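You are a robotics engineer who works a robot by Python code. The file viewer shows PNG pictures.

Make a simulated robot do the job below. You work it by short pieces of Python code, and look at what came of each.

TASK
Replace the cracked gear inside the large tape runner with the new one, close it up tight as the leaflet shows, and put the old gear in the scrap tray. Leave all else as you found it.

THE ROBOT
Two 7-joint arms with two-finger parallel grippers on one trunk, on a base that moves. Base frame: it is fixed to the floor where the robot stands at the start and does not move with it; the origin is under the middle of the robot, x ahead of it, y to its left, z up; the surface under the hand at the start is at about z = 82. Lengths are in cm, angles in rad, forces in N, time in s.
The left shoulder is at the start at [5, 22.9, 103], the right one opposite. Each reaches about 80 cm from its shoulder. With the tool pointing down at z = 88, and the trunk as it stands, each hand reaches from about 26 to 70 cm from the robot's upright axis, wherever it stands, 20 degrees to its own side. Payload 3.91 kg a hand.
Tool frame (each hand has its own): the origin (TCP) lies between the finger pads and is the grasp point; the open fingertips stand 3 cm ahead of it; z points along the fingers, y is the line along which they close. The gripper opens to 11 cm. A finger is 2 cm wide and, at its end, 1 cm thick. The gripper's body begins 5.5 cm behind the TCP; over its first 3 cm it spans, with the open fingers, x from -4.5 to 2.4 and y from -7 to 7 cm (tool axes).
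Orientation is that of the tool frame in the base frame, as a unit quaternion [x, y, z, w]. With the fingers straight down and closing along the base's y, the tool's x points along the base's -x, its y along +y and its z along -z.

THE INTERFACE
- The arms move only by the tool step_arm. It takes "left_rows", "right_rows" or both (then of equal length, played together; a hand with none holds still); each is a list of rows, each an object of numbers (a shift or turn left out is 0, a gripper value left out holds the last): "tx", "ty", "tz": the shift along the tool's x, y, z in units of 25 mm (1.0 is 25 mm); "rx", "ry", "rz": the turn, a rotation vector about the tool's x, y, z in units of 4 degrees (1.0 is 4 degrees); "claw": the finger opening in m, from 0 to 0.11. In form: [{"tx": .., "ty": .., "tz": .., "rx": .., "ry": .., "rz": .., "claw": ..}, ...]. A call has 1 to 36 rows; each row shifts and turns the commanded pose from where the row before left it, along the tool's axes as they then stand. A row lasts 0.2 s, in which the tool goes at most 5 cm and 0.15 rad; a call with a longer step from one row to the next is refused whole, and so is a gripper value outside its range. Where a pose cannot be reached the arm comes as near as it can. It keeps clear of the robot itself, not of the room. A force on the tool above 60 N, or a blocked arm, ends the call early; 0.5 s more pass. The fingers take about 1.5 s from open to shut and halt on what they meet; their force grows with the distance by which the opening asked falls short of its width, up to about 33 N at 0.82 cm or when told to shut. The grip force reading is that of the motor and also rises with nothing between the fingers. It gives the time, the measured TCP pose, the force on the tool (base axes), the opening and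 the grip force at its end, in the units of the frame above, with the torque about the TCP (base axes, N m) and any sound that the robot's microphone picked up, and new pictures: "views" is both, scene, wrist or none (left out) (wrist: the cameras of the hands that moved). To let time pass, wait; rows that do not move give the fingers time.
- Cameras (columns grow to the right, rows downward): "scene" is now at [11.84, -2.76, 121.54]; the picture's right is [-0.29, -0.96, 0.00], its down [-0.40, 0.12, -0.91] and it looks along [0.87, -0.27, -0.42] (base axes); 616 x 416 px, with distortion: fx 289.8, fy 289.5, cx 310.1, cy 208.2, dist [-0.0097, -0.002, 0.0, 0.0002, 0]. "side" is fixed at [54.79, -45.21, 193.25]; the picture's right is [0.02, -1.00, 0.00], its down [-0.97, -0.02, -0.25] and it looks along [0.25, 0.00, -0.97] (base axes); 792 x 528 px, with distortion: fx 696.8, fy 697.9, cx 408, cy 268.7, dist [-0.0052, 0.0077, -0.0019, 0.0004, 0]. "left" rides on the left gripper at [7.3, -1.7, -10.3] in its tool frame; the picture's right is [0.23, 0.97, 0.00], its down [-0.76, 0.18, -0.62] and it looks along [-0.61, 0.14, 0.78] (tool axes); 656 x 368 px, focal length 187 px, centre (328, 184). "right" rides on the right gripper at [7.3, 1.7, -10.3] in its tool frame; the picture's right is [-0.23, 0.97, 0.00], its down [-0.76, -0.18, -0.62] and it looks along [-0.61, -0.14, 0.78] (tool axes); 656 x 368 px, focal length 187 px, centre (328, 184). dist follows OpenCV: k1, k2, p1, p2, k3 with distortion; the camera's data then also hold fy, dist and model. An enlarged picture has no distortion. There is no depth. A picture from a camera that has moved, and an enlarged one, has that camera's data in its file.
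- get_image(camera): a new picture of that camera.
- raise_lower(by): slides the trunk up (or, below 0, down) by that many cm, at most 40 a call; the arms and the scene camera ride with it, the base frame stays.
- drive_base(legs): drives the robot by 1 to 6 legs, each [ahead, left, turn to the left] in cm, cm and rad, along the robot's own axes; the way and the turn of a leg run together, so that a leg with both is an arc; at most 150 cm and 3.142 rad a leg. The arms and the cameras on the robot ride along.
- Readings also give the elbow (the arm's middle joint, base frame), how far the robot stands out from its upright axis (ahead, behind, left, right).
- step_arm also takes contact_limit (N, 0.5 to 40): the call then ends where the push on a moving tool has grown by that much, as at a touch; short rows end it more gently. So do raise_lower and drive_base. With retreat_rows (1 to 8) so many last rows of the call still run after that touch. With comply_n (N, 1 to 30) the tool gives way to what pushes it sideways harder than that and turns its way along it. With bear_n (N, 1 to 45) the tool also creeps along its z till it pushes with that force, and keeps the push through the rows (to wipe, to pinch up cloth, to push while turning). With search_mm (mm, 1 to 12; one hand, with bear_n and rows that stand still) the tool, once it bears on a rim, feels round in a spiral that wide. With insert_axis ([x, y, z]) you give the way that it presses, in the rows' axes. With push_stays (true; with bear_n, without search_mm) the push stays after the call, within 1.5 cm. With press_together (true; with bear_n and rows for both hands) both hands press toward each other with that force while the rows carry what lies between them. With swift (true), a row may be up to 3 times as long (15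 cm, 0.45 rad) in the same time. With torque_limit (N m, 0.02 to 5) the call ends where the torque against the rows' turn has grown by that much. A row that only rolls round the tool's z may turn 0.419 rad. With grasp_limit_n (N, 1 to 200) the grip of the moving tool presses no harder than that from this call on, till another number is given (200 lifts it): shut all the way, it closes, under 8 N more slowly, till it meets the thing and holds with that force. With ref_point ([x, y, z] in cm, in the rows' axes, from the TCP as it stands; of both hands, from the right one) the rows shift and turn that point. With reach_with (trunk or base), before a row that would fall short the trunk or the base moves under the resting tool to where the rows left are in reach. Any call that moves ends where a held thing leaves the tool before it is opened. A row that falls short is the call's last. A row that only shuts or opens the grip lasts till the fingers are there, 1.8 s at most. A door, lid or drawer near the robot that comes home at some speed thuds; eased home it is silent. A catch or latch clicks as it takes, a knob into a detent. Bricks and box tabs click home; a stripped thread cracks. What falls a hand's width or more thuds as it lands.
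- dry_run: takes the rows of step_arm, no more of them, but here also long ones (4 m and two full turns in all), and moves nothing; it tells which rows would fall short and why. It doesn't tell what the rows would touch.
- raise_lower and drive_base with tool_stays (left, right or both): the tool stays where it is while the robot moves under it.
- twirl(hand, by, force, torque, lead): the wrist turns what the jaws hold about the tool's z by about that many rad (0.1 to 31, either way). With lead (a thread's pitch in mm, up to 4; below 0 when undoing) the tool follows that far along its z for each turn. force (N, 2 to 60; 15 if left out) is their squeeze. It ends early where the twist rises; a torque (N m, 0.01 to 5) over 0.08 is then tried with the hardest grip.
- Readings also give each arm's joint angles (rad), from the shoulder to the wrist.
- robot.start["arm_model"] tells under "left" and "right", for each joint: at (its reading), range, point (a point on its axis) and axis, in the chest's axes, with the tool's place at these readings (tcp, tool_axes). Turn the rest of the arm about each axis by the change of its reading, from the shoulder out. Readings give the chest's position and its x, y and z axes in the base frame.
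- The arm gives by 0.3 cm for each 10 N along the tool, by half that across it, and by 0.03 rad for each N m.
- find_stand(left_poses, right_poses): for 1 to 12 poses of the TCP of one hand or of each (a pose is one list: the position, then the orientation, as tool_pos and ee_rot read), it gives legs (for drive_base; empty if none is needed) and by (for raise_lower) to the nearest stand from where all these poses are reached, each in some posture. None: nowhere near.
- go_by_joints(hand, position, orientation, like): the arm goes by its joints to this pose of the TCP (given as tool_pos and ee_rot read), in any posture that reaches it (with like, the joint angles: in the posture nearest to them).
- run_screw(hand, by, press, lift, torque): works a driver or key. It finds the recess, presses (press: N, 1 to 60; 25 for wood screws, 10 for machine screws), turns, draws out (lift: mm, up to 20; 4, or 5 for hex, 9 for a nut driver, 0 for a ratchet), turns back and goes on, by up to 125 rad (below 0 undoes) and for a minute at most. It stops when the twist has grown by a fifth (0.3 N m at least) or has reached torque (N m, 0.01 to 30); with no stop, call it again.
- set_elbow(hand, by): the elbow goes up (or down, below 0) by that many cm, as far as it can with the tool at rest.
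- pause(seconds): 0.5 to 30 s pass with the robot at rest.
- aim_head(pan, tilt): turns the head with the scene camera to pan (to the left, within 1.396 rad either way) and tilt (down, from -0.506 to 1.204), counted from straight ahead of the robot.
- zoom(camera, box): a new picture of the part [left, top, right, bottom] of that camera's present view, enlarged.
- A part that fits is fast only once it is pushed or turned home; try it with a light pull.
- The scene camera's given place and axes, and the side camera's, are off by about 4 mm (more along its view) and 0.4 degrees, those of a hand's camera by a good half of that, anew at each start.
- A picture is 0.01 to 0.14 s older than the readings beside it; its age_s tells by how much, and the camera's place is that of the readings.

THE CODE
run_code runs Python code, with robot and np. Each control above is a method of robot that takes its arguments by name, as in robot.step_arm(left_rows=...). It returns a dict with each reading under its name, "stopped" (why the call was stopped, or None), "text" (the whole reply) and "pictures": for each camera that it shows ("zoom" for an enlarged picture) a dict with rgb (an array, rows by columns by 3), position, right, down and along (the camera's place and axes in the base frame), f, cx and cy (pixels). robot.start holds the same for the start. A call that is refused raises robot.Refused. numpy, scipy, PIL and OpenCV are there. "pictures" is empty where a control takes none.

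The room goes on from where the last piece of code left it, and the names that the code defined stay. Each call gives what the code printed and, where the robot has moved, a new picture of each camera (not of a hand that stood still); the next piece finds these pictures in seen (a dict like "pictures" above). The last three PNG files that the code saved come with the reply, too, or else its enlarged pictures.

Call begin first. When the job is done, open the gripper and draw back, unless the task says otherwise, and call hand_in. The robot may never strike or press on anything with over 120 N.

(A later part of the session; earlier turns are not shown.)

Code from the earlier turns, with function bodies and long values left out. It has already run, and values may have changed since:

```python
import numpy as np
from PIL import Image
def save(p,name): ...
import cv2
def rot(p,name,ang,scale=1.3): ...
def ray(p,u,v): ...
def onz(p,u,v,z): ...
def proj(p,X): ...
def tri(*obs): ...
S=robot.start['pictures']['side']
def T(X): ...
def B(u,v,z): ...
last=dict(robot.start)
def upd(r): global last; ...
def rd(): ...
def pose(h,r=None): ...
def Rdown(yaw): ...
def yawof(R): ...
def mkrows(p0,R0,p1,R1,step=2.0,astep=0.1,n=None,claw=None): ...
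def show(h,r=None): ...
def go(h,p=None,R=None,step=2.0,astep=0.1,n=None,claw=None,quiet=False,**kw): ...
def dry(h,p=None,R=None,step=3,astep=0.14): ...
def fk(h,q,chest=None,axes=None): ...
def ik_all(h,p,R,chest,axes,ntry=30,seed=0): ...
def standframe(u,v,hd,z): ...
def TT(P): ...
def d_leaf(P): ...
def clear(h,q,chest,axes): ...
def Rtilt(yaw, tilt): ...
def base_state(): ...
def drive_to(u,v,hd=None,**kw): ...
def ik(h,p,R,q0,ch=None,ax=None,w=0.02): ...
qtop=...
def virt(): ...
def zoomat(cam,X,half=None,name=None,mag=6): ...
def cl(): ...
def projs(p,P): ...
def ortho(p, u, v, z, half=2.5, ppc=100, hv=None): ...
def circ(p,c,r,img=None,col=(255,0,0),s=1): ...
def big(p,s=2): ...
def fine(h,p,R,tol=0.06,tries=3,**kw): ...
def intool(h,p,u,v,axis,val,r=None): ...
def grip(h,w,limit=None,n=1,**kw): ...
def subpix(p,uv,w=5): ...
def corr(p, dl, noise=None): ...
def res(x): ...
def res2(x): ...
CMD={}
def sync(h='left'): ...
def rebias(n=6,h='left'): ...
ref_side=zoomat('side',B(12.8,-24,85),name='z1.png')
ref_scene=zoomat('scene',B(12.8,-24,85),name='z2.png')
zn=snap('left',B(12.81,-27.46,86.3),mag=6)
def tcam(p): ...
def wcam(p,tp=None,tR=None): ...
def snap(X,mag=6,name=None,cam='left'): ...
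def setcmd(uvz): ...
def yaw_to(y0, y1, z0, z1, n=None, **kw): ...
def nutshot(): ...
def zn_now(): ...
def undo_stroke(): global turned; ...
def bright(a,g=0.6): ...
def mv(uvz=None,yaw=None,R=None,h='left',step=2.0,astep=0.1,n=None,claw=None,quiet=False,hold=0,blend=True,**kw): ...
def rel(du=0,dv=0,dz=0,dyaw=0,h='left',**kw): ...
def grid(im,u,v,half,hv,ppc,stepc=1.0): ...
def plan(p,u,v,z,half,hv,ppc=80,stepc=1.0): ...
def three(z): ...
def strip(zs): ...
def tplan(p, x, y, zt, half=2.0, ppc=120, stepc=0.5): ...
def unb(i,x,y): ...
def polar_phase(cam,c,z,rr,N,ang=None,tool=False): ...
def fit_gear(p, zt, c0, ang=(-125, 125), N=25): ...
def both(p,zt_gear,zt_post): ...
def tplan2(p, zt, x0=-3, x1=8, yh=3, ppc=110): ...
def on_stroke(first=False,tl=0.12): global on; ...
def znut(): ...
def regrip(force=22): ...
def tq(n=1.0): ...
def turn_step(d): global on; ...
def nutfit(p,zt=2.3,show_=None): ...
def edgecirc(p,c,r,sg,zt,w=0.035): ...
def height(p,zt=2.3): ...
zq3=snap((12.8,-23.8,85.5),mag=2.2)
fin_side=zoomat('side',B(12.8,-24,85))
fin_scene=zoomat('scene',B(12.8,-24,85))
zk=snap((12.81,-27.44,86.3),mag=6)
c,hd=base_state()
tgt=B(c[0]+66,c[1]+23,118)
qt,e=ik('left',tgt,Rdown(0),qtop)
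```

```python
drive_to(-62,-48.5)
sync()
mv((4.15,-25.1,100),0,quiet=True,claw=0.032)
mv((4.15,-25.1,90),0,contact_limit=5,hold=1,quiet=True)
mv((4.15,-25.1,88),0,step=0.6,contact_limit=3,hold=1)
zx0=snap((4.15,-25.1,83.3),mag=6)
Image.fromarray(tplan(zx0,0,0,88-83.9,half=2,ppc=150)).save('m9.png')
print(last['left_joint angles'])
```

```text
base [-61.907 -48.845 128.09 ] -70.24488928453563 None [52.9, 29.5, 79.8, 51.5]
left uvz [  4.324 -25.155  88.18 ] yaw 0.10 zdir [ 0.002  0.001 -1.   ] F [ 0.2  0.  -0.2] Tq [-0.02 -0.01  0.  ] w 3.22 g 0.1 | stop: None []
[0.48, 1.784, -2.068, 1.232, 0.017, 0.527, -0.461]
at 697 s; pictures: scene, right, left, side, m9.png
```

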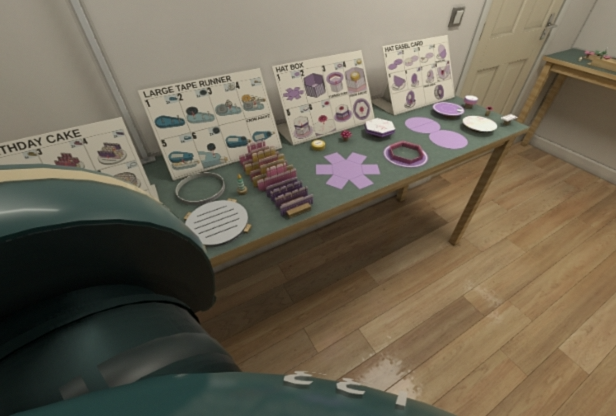

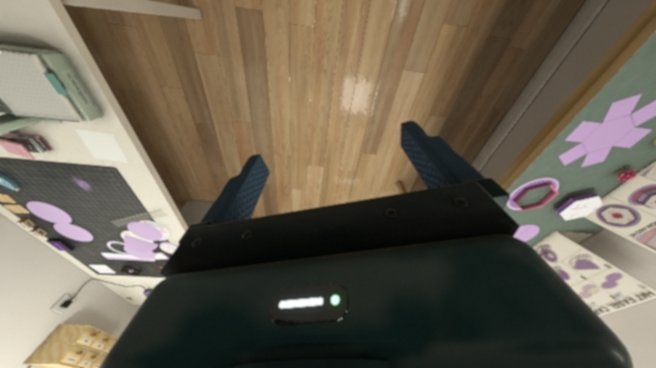

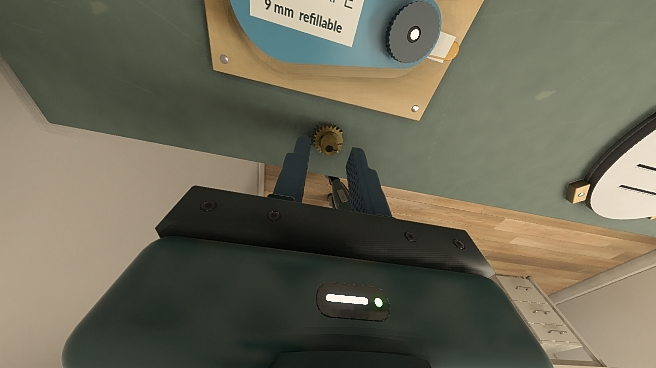

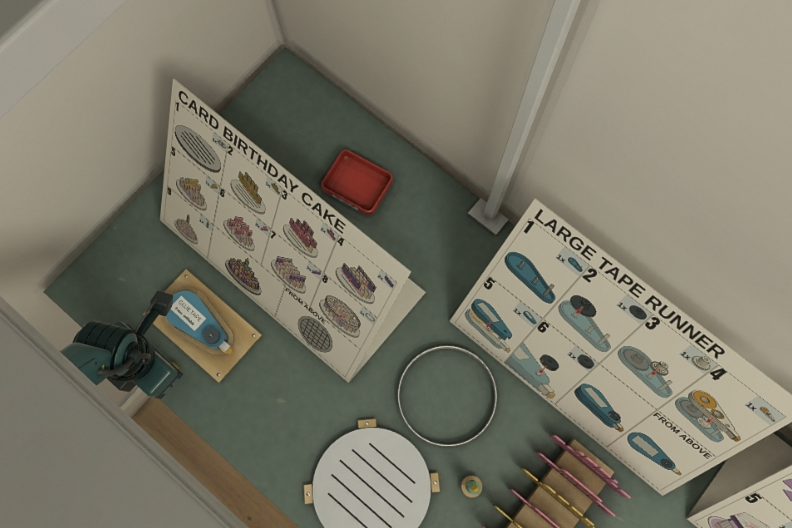

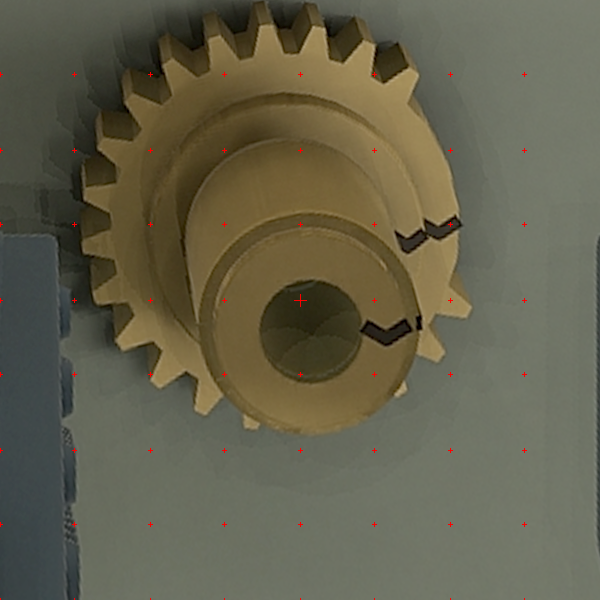

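```python
rel(du=-0.2,dz=-2.1,step=0.35,contact_limit=3,hold=1)
grip('left',0.0,14,n=4)
rel(dz=2,step=0.5,quiet=True)
zx1=snap((4.15,-25.1,85.3),mag=5,name='m9.png')
mv((5,-25.3,102),0,quiet=True); mv((6,-25.5,117),0)
print(last['left_joint angles'],cl(),last['chest position'][2])
if 1.2<last['left_width']<1.6:
    drive_to(-32,-50.5)
    drive_to(-21.8,-50.5,contact_limit=10)
    show('left'); print(cl())
```

```text
left uvz [  4.205 -25.135  86.04 ] yaw 0.10 zdir [ 0.002  0.001 -1.   ] F [-0.2 -0.3 -0.1] Tq [-0.01  0.    0.01] w 3.22 g 0.0 | stop: None []
left uvz [  4.199 -25.127  86.04 ] yaw 0.21 zdir [ 0.002  0.001 -1.   ] F [ 0.1 -0.   0.4] Tq [ 0.    0.01 -0.02] w 1.44 g 12.8 | stop: None []
left uvz [  5.952 -25.496 117.04 ] yaw 0.10 zdir [ 0.002  0.001 -1.   ] F [-0.6 -0.2 -0.4] Tq [-0.01  0.   -0.02] w 1.44 g 12.8 | stop: None []
[0.199, 2.419, -1.653, 1.379, -0.166, 1.035, -0.321] {'fore': 40.5, 'up': 70.7, 'wall': 25.7, 'elbow': array([-19.5, -34.2, 149.6])} 128.09
base [-31.825 -50.272 128.06 ] -70.00748894328628 None [53.0, 29.5, 81.7, 51.5]
base [-21.642 -50.453 128.1  ] -70.00748894328628 None [52.9, 29.5, 81.7, 51.5]
left uvz [ 46.037 -26.787 117.06 ] yaw 0.21 zdir [ 0.003 -0.001 -1.   ] F [-0.5  0.2  0.1] Tq [ 0.02 -0.01 -0.01] w 1.44 g 11.9 | stop: None []
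{'fore': 29.0, 'up': 38.9, 'wall': 27.0, 'elbow': array([ 20.7, -35.6, 149.6])}
at 713 s; pictures: scene, right, left, side, m9.png
```

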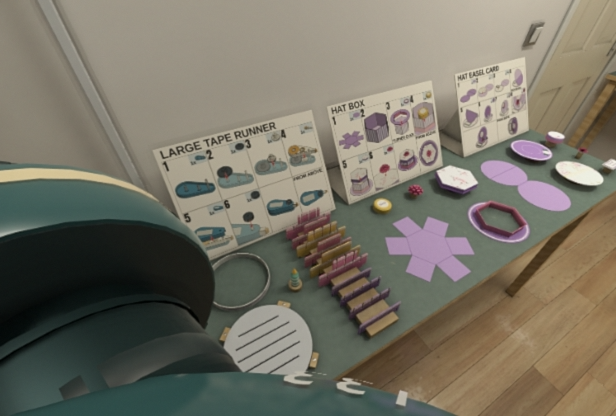

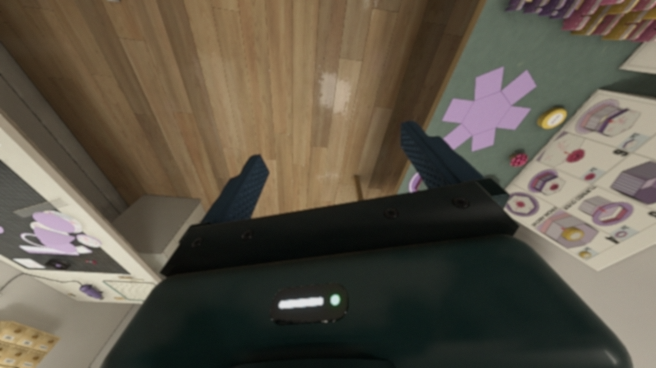

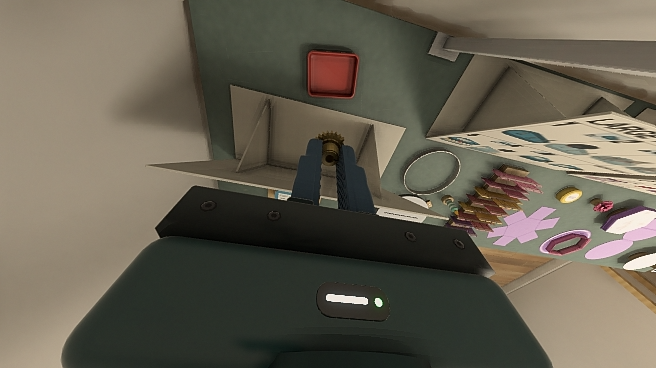

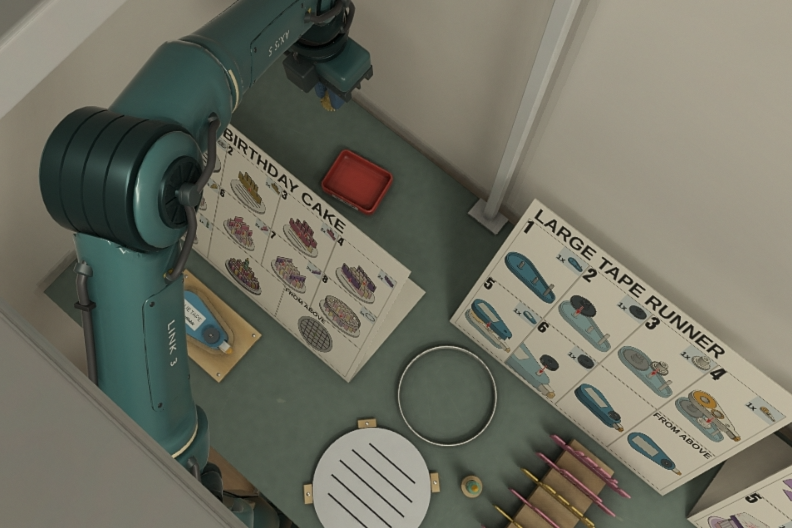

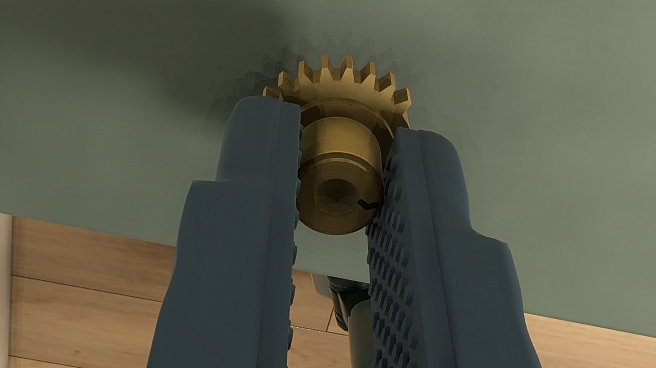

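```python
sync()
mv((46.7,-27.2,107),0,contact_limit=6,quiet=True); print(cl())
mv((46.7,-27.2,98),0,contact_limit=6,quiet=True); print(cl())
mv((46.7,-27.2,92),0,contact_limit=5,hold=1); print(cl())
zy=snap((46.7,-27.2,83),mag=2.5)
Image.fromarray(plan(wcam(zy),46.7,-27.2,84.2,6,7,ppc=55)).save('m9.png')
```

```text
{'fore': 20.0, 'up': 36.8, 'wall': 27.5, 'elbow': array([ 24.5, -34.6, 144.7])}
{'fore': 13.7, 'up': 32.8, 'wall': 27.5, 'elbow': array([ 27.4, -34. , 139.1])}
left uvz [ 46.556 -27.126  92.06 ] yaw 0.21 zdir [ 0.003 -0.001 -1.   ] F [-0.3 -0.6 -0.4] Tq [ 0.04  0.01 -0.01] w 1.44 g 13.1 | stop: None []
{'fore': 10.2, 'up': 28.4, 'wall': 27.4, 'elbow': array([ 29.1, -34.2, 134.3])}
at 724 s; pictures: scene, left, side, m9.png
```

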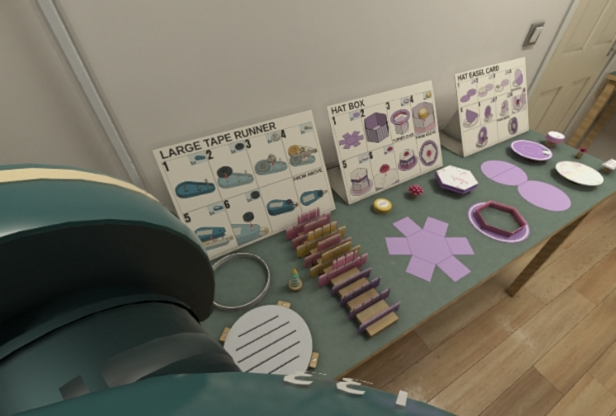

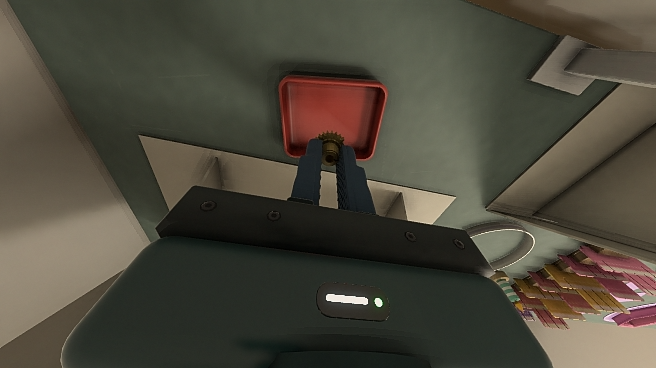

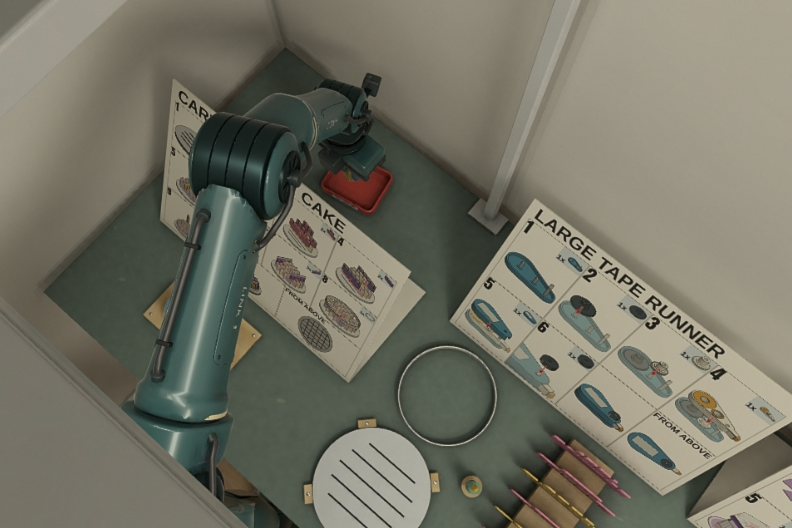

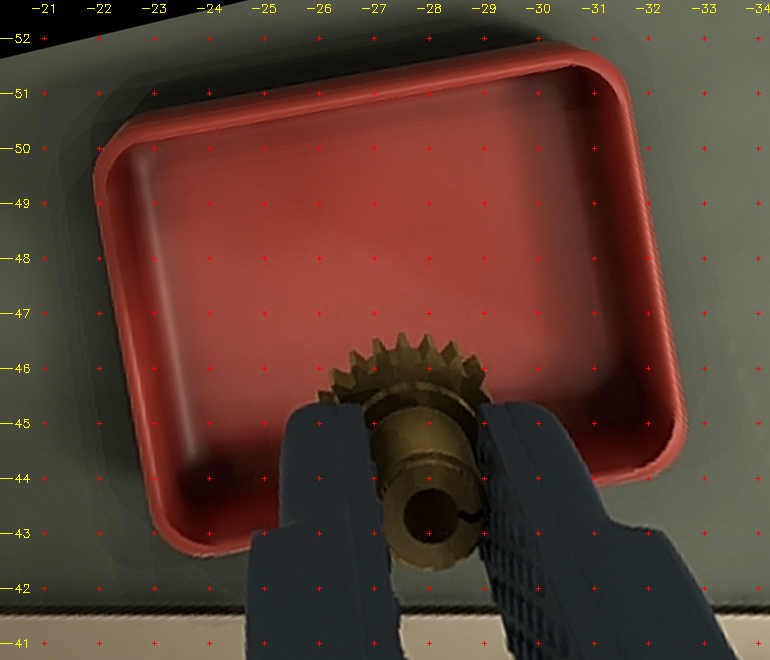

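```python
mv((47.0,-27.25,88),0,step=1,contact_limit=4,quiet=True); print(cl())
r=mv((47.0,-27.25,85.7),0,step=0.1,contact_limit=2.5); print(cl())
if r['stopped'] and CMD['left'][0][2]<86.9:
    grip('left',0.03)
    mv((47.0,-27.25,92),0,step=0.8,contact_limit=5,quiet=True)
    zy2=snap((47,-27.2,83),mag=3,name='m9.png')
    mv((46.6,-27.2,104),0,contact_limit=8,quiet=True); print(cl())
    mv((46.3,-27.2,117),0,contact_limit=8); print(cl())
```

```text
{'fore': 8.4, 'up': 24.4, 'wall': 27.6, 'elbow': array([ 30. , -35. , 130.5])}
left uvz [ 47.155 -27.118  86.43 ] yaw -0.15 zdir [-0.001 -0.003 -1.   ] F [ 0.6 -0.3 -0.9] Tq [ 0.05  0.04 -0.01] w 1.44 g 12.4 | stop: stopped in row 20 (left hand): the force on the tool changed by as much as was asked; the commanded pose now lies on the row's line, as far along as the tool got []
{'fore': 7.7, 'up': 22.8, 'wall': 27.5, 'elbow': array([ 30.3, -35.5, 128.8])}
left uvz [ 47.156 -27.104  86.42 ] yaw -0.15 zdir [-0.001 -0.003 -1.   ] F [-0.2  0.4 -0.2] Tq [-0.   -0.04  0.02] w 3.03 g 0.0 | stop: None []
{'fore': 17.6, 'up': 35.9, 'wall': 27.5, 'elbow': array([ 25.5, -34.4, 143.2])}
left uvz [ 46.343 -27.196 116.91 ] yaw -0.01 zdir [-0.004  0.001 -1.   ] F [-0.4 -0.8  0.8] Tq [-0.01  0.02  0.  ] w 3.03 g 0.1 | stop: None []
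{'fore': 29.1, 'up': 38.9, 'wall': 27.5, 'elbow': array([ 21. , -35.8, 149.4])}
at 745 s; pictures: scene, left, side, m9.png
```

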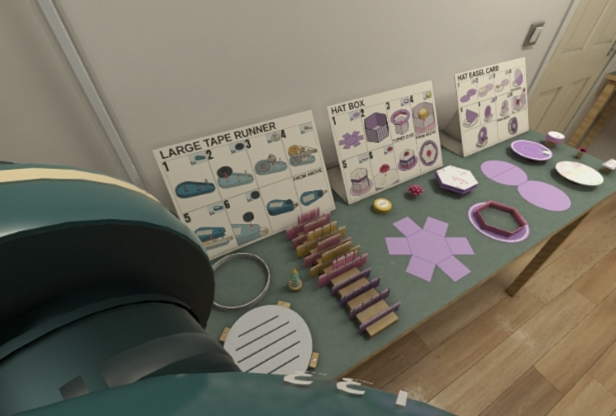

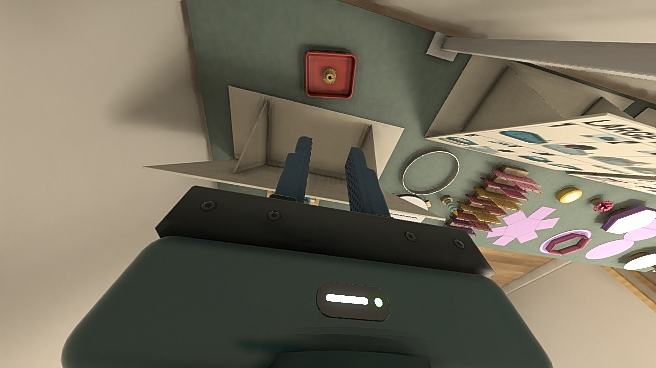

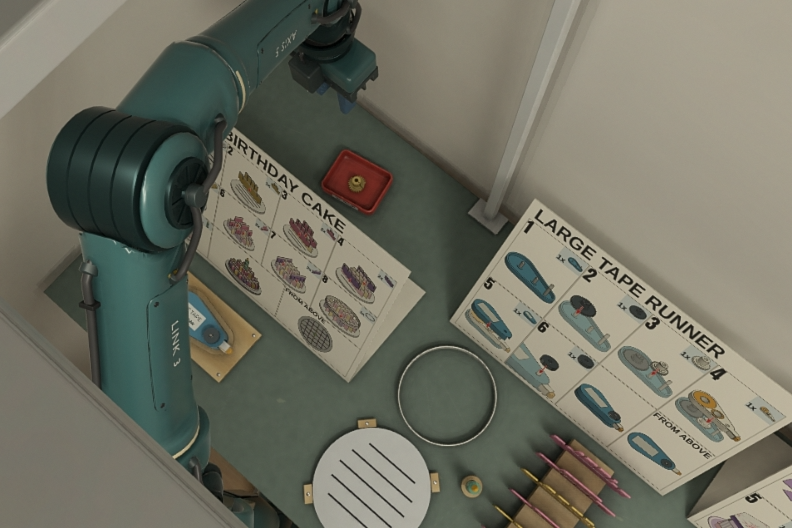

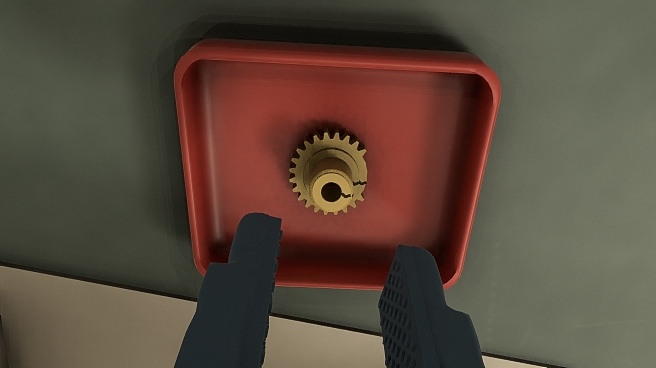

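```python
drive_to(-45,-54)
drive_to(-63,-64)
sync()
mv((-3,-42,118),0,claw=0.11,hold=6)
rd()
F=robot.get_image(camera='side')['pictures']['side']
d=np.abs(cv2.GaussianBlur(F['rgb'],(0,0),1).astype(int)-cv2.GaussianBlur(S['rgb'],(0,0),1).astype(int)).max(2)
Image.fromarray(np.hstack([F['rgb'],np.repeat(np.clip(d*5,0,255).astype(np.uint8)[...,None],3,2)])).save('f1.png')
a=zoomat('side',B(12.8,-24,85)); b=zoomat('side',B(47,-27,83))
Image.fromarray(np.hstack([a['rgb'],b['rgb']])).save('f2.png')
```

```text
base [-44.921 -53.915 128.14 ] -70.00748894328628 None [53.0, 29.5, 81.9, 51.5]
base [-63.229 -63.992 128.07 ] -70.00748894328628 None [53.0, 29.5, 81.9, 51.5]
left uvz [ -3.004 -41.975 118.11 ] yaw 0.10 zdir [ 0.  0. -1.] F [ 0.8  0.5 -0.1] Tq [0.02 0.   0.05] w 10.97 g 0.0 | stop: None []
at 753 s; pictures: scene, right, left, side, f1.png, f2.png
```

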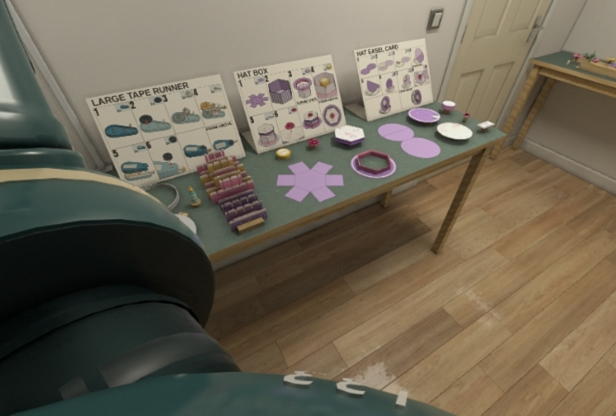

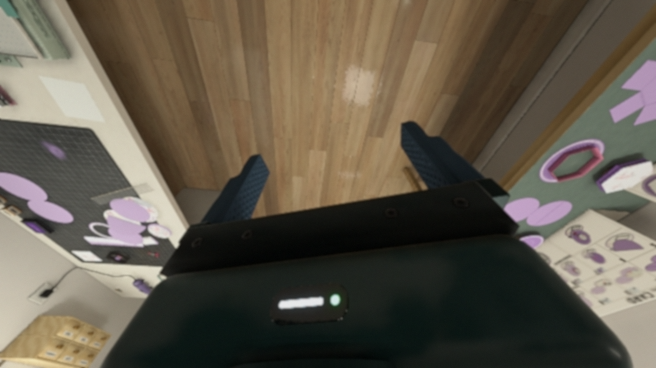

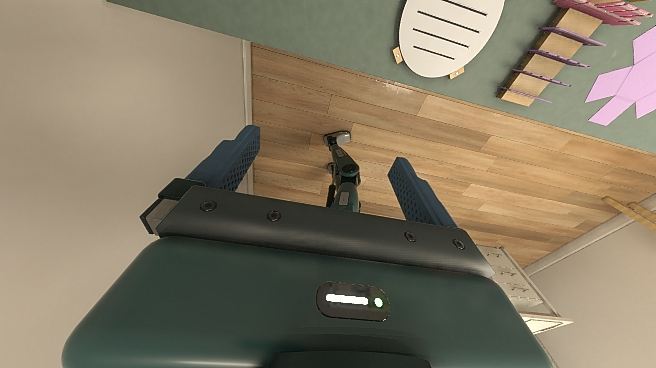

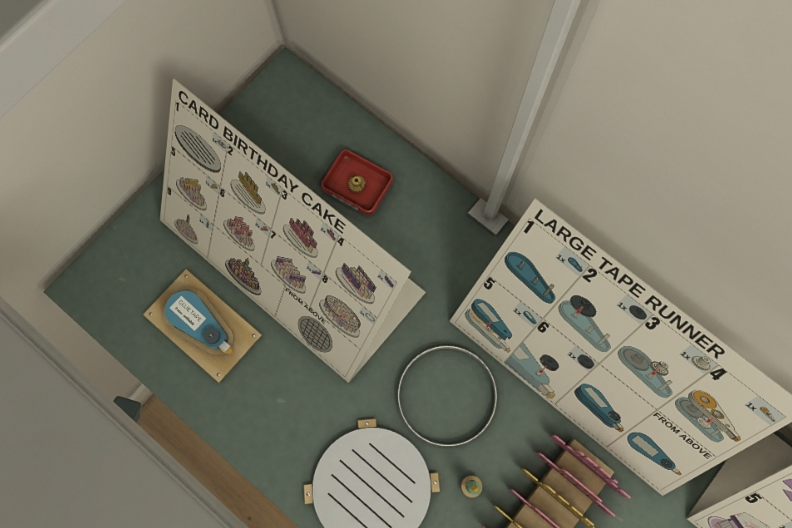

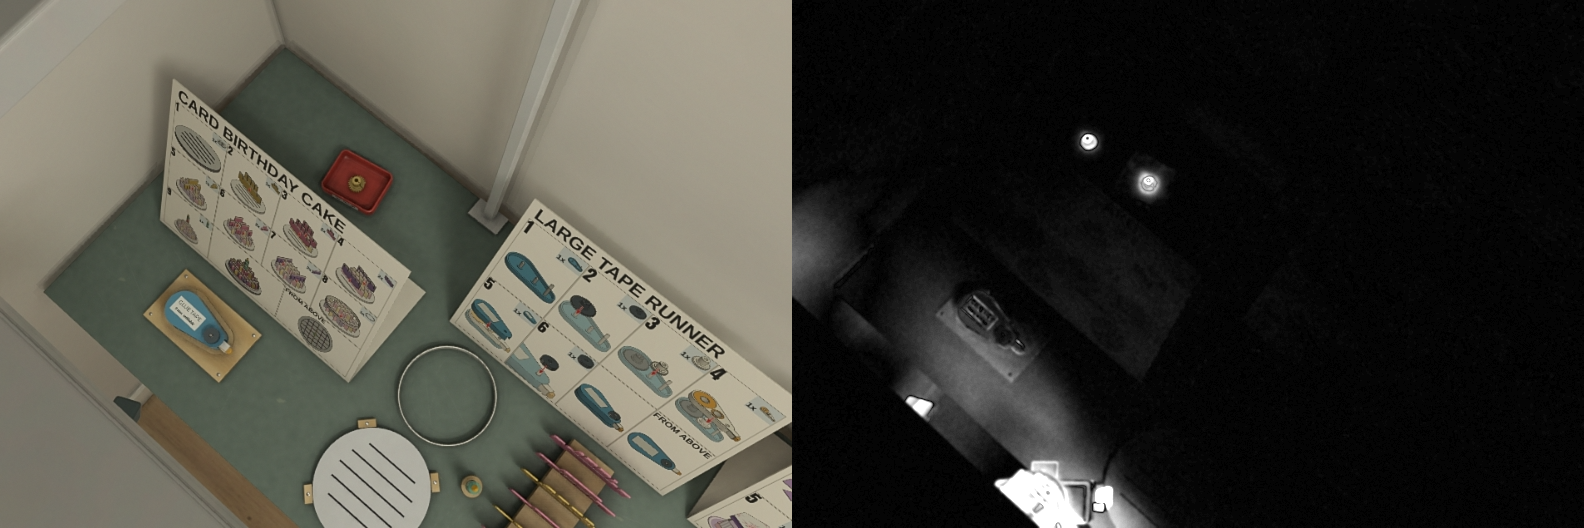

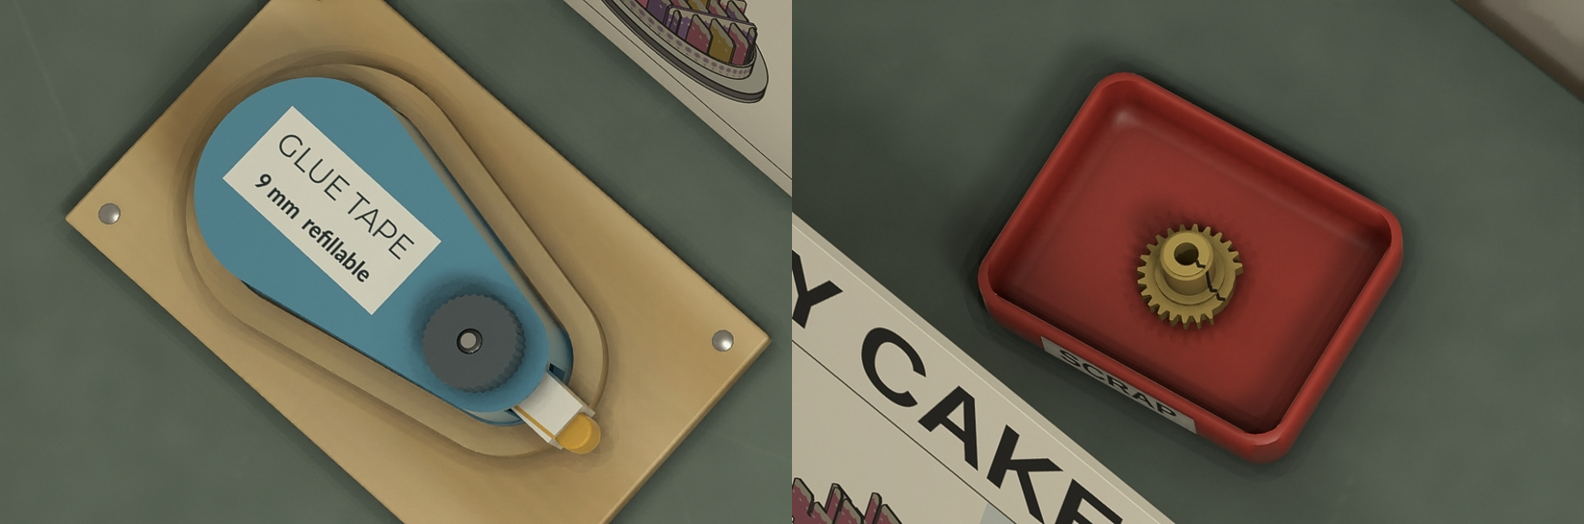

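Request:
hand_in()

```text
Handed in.
```

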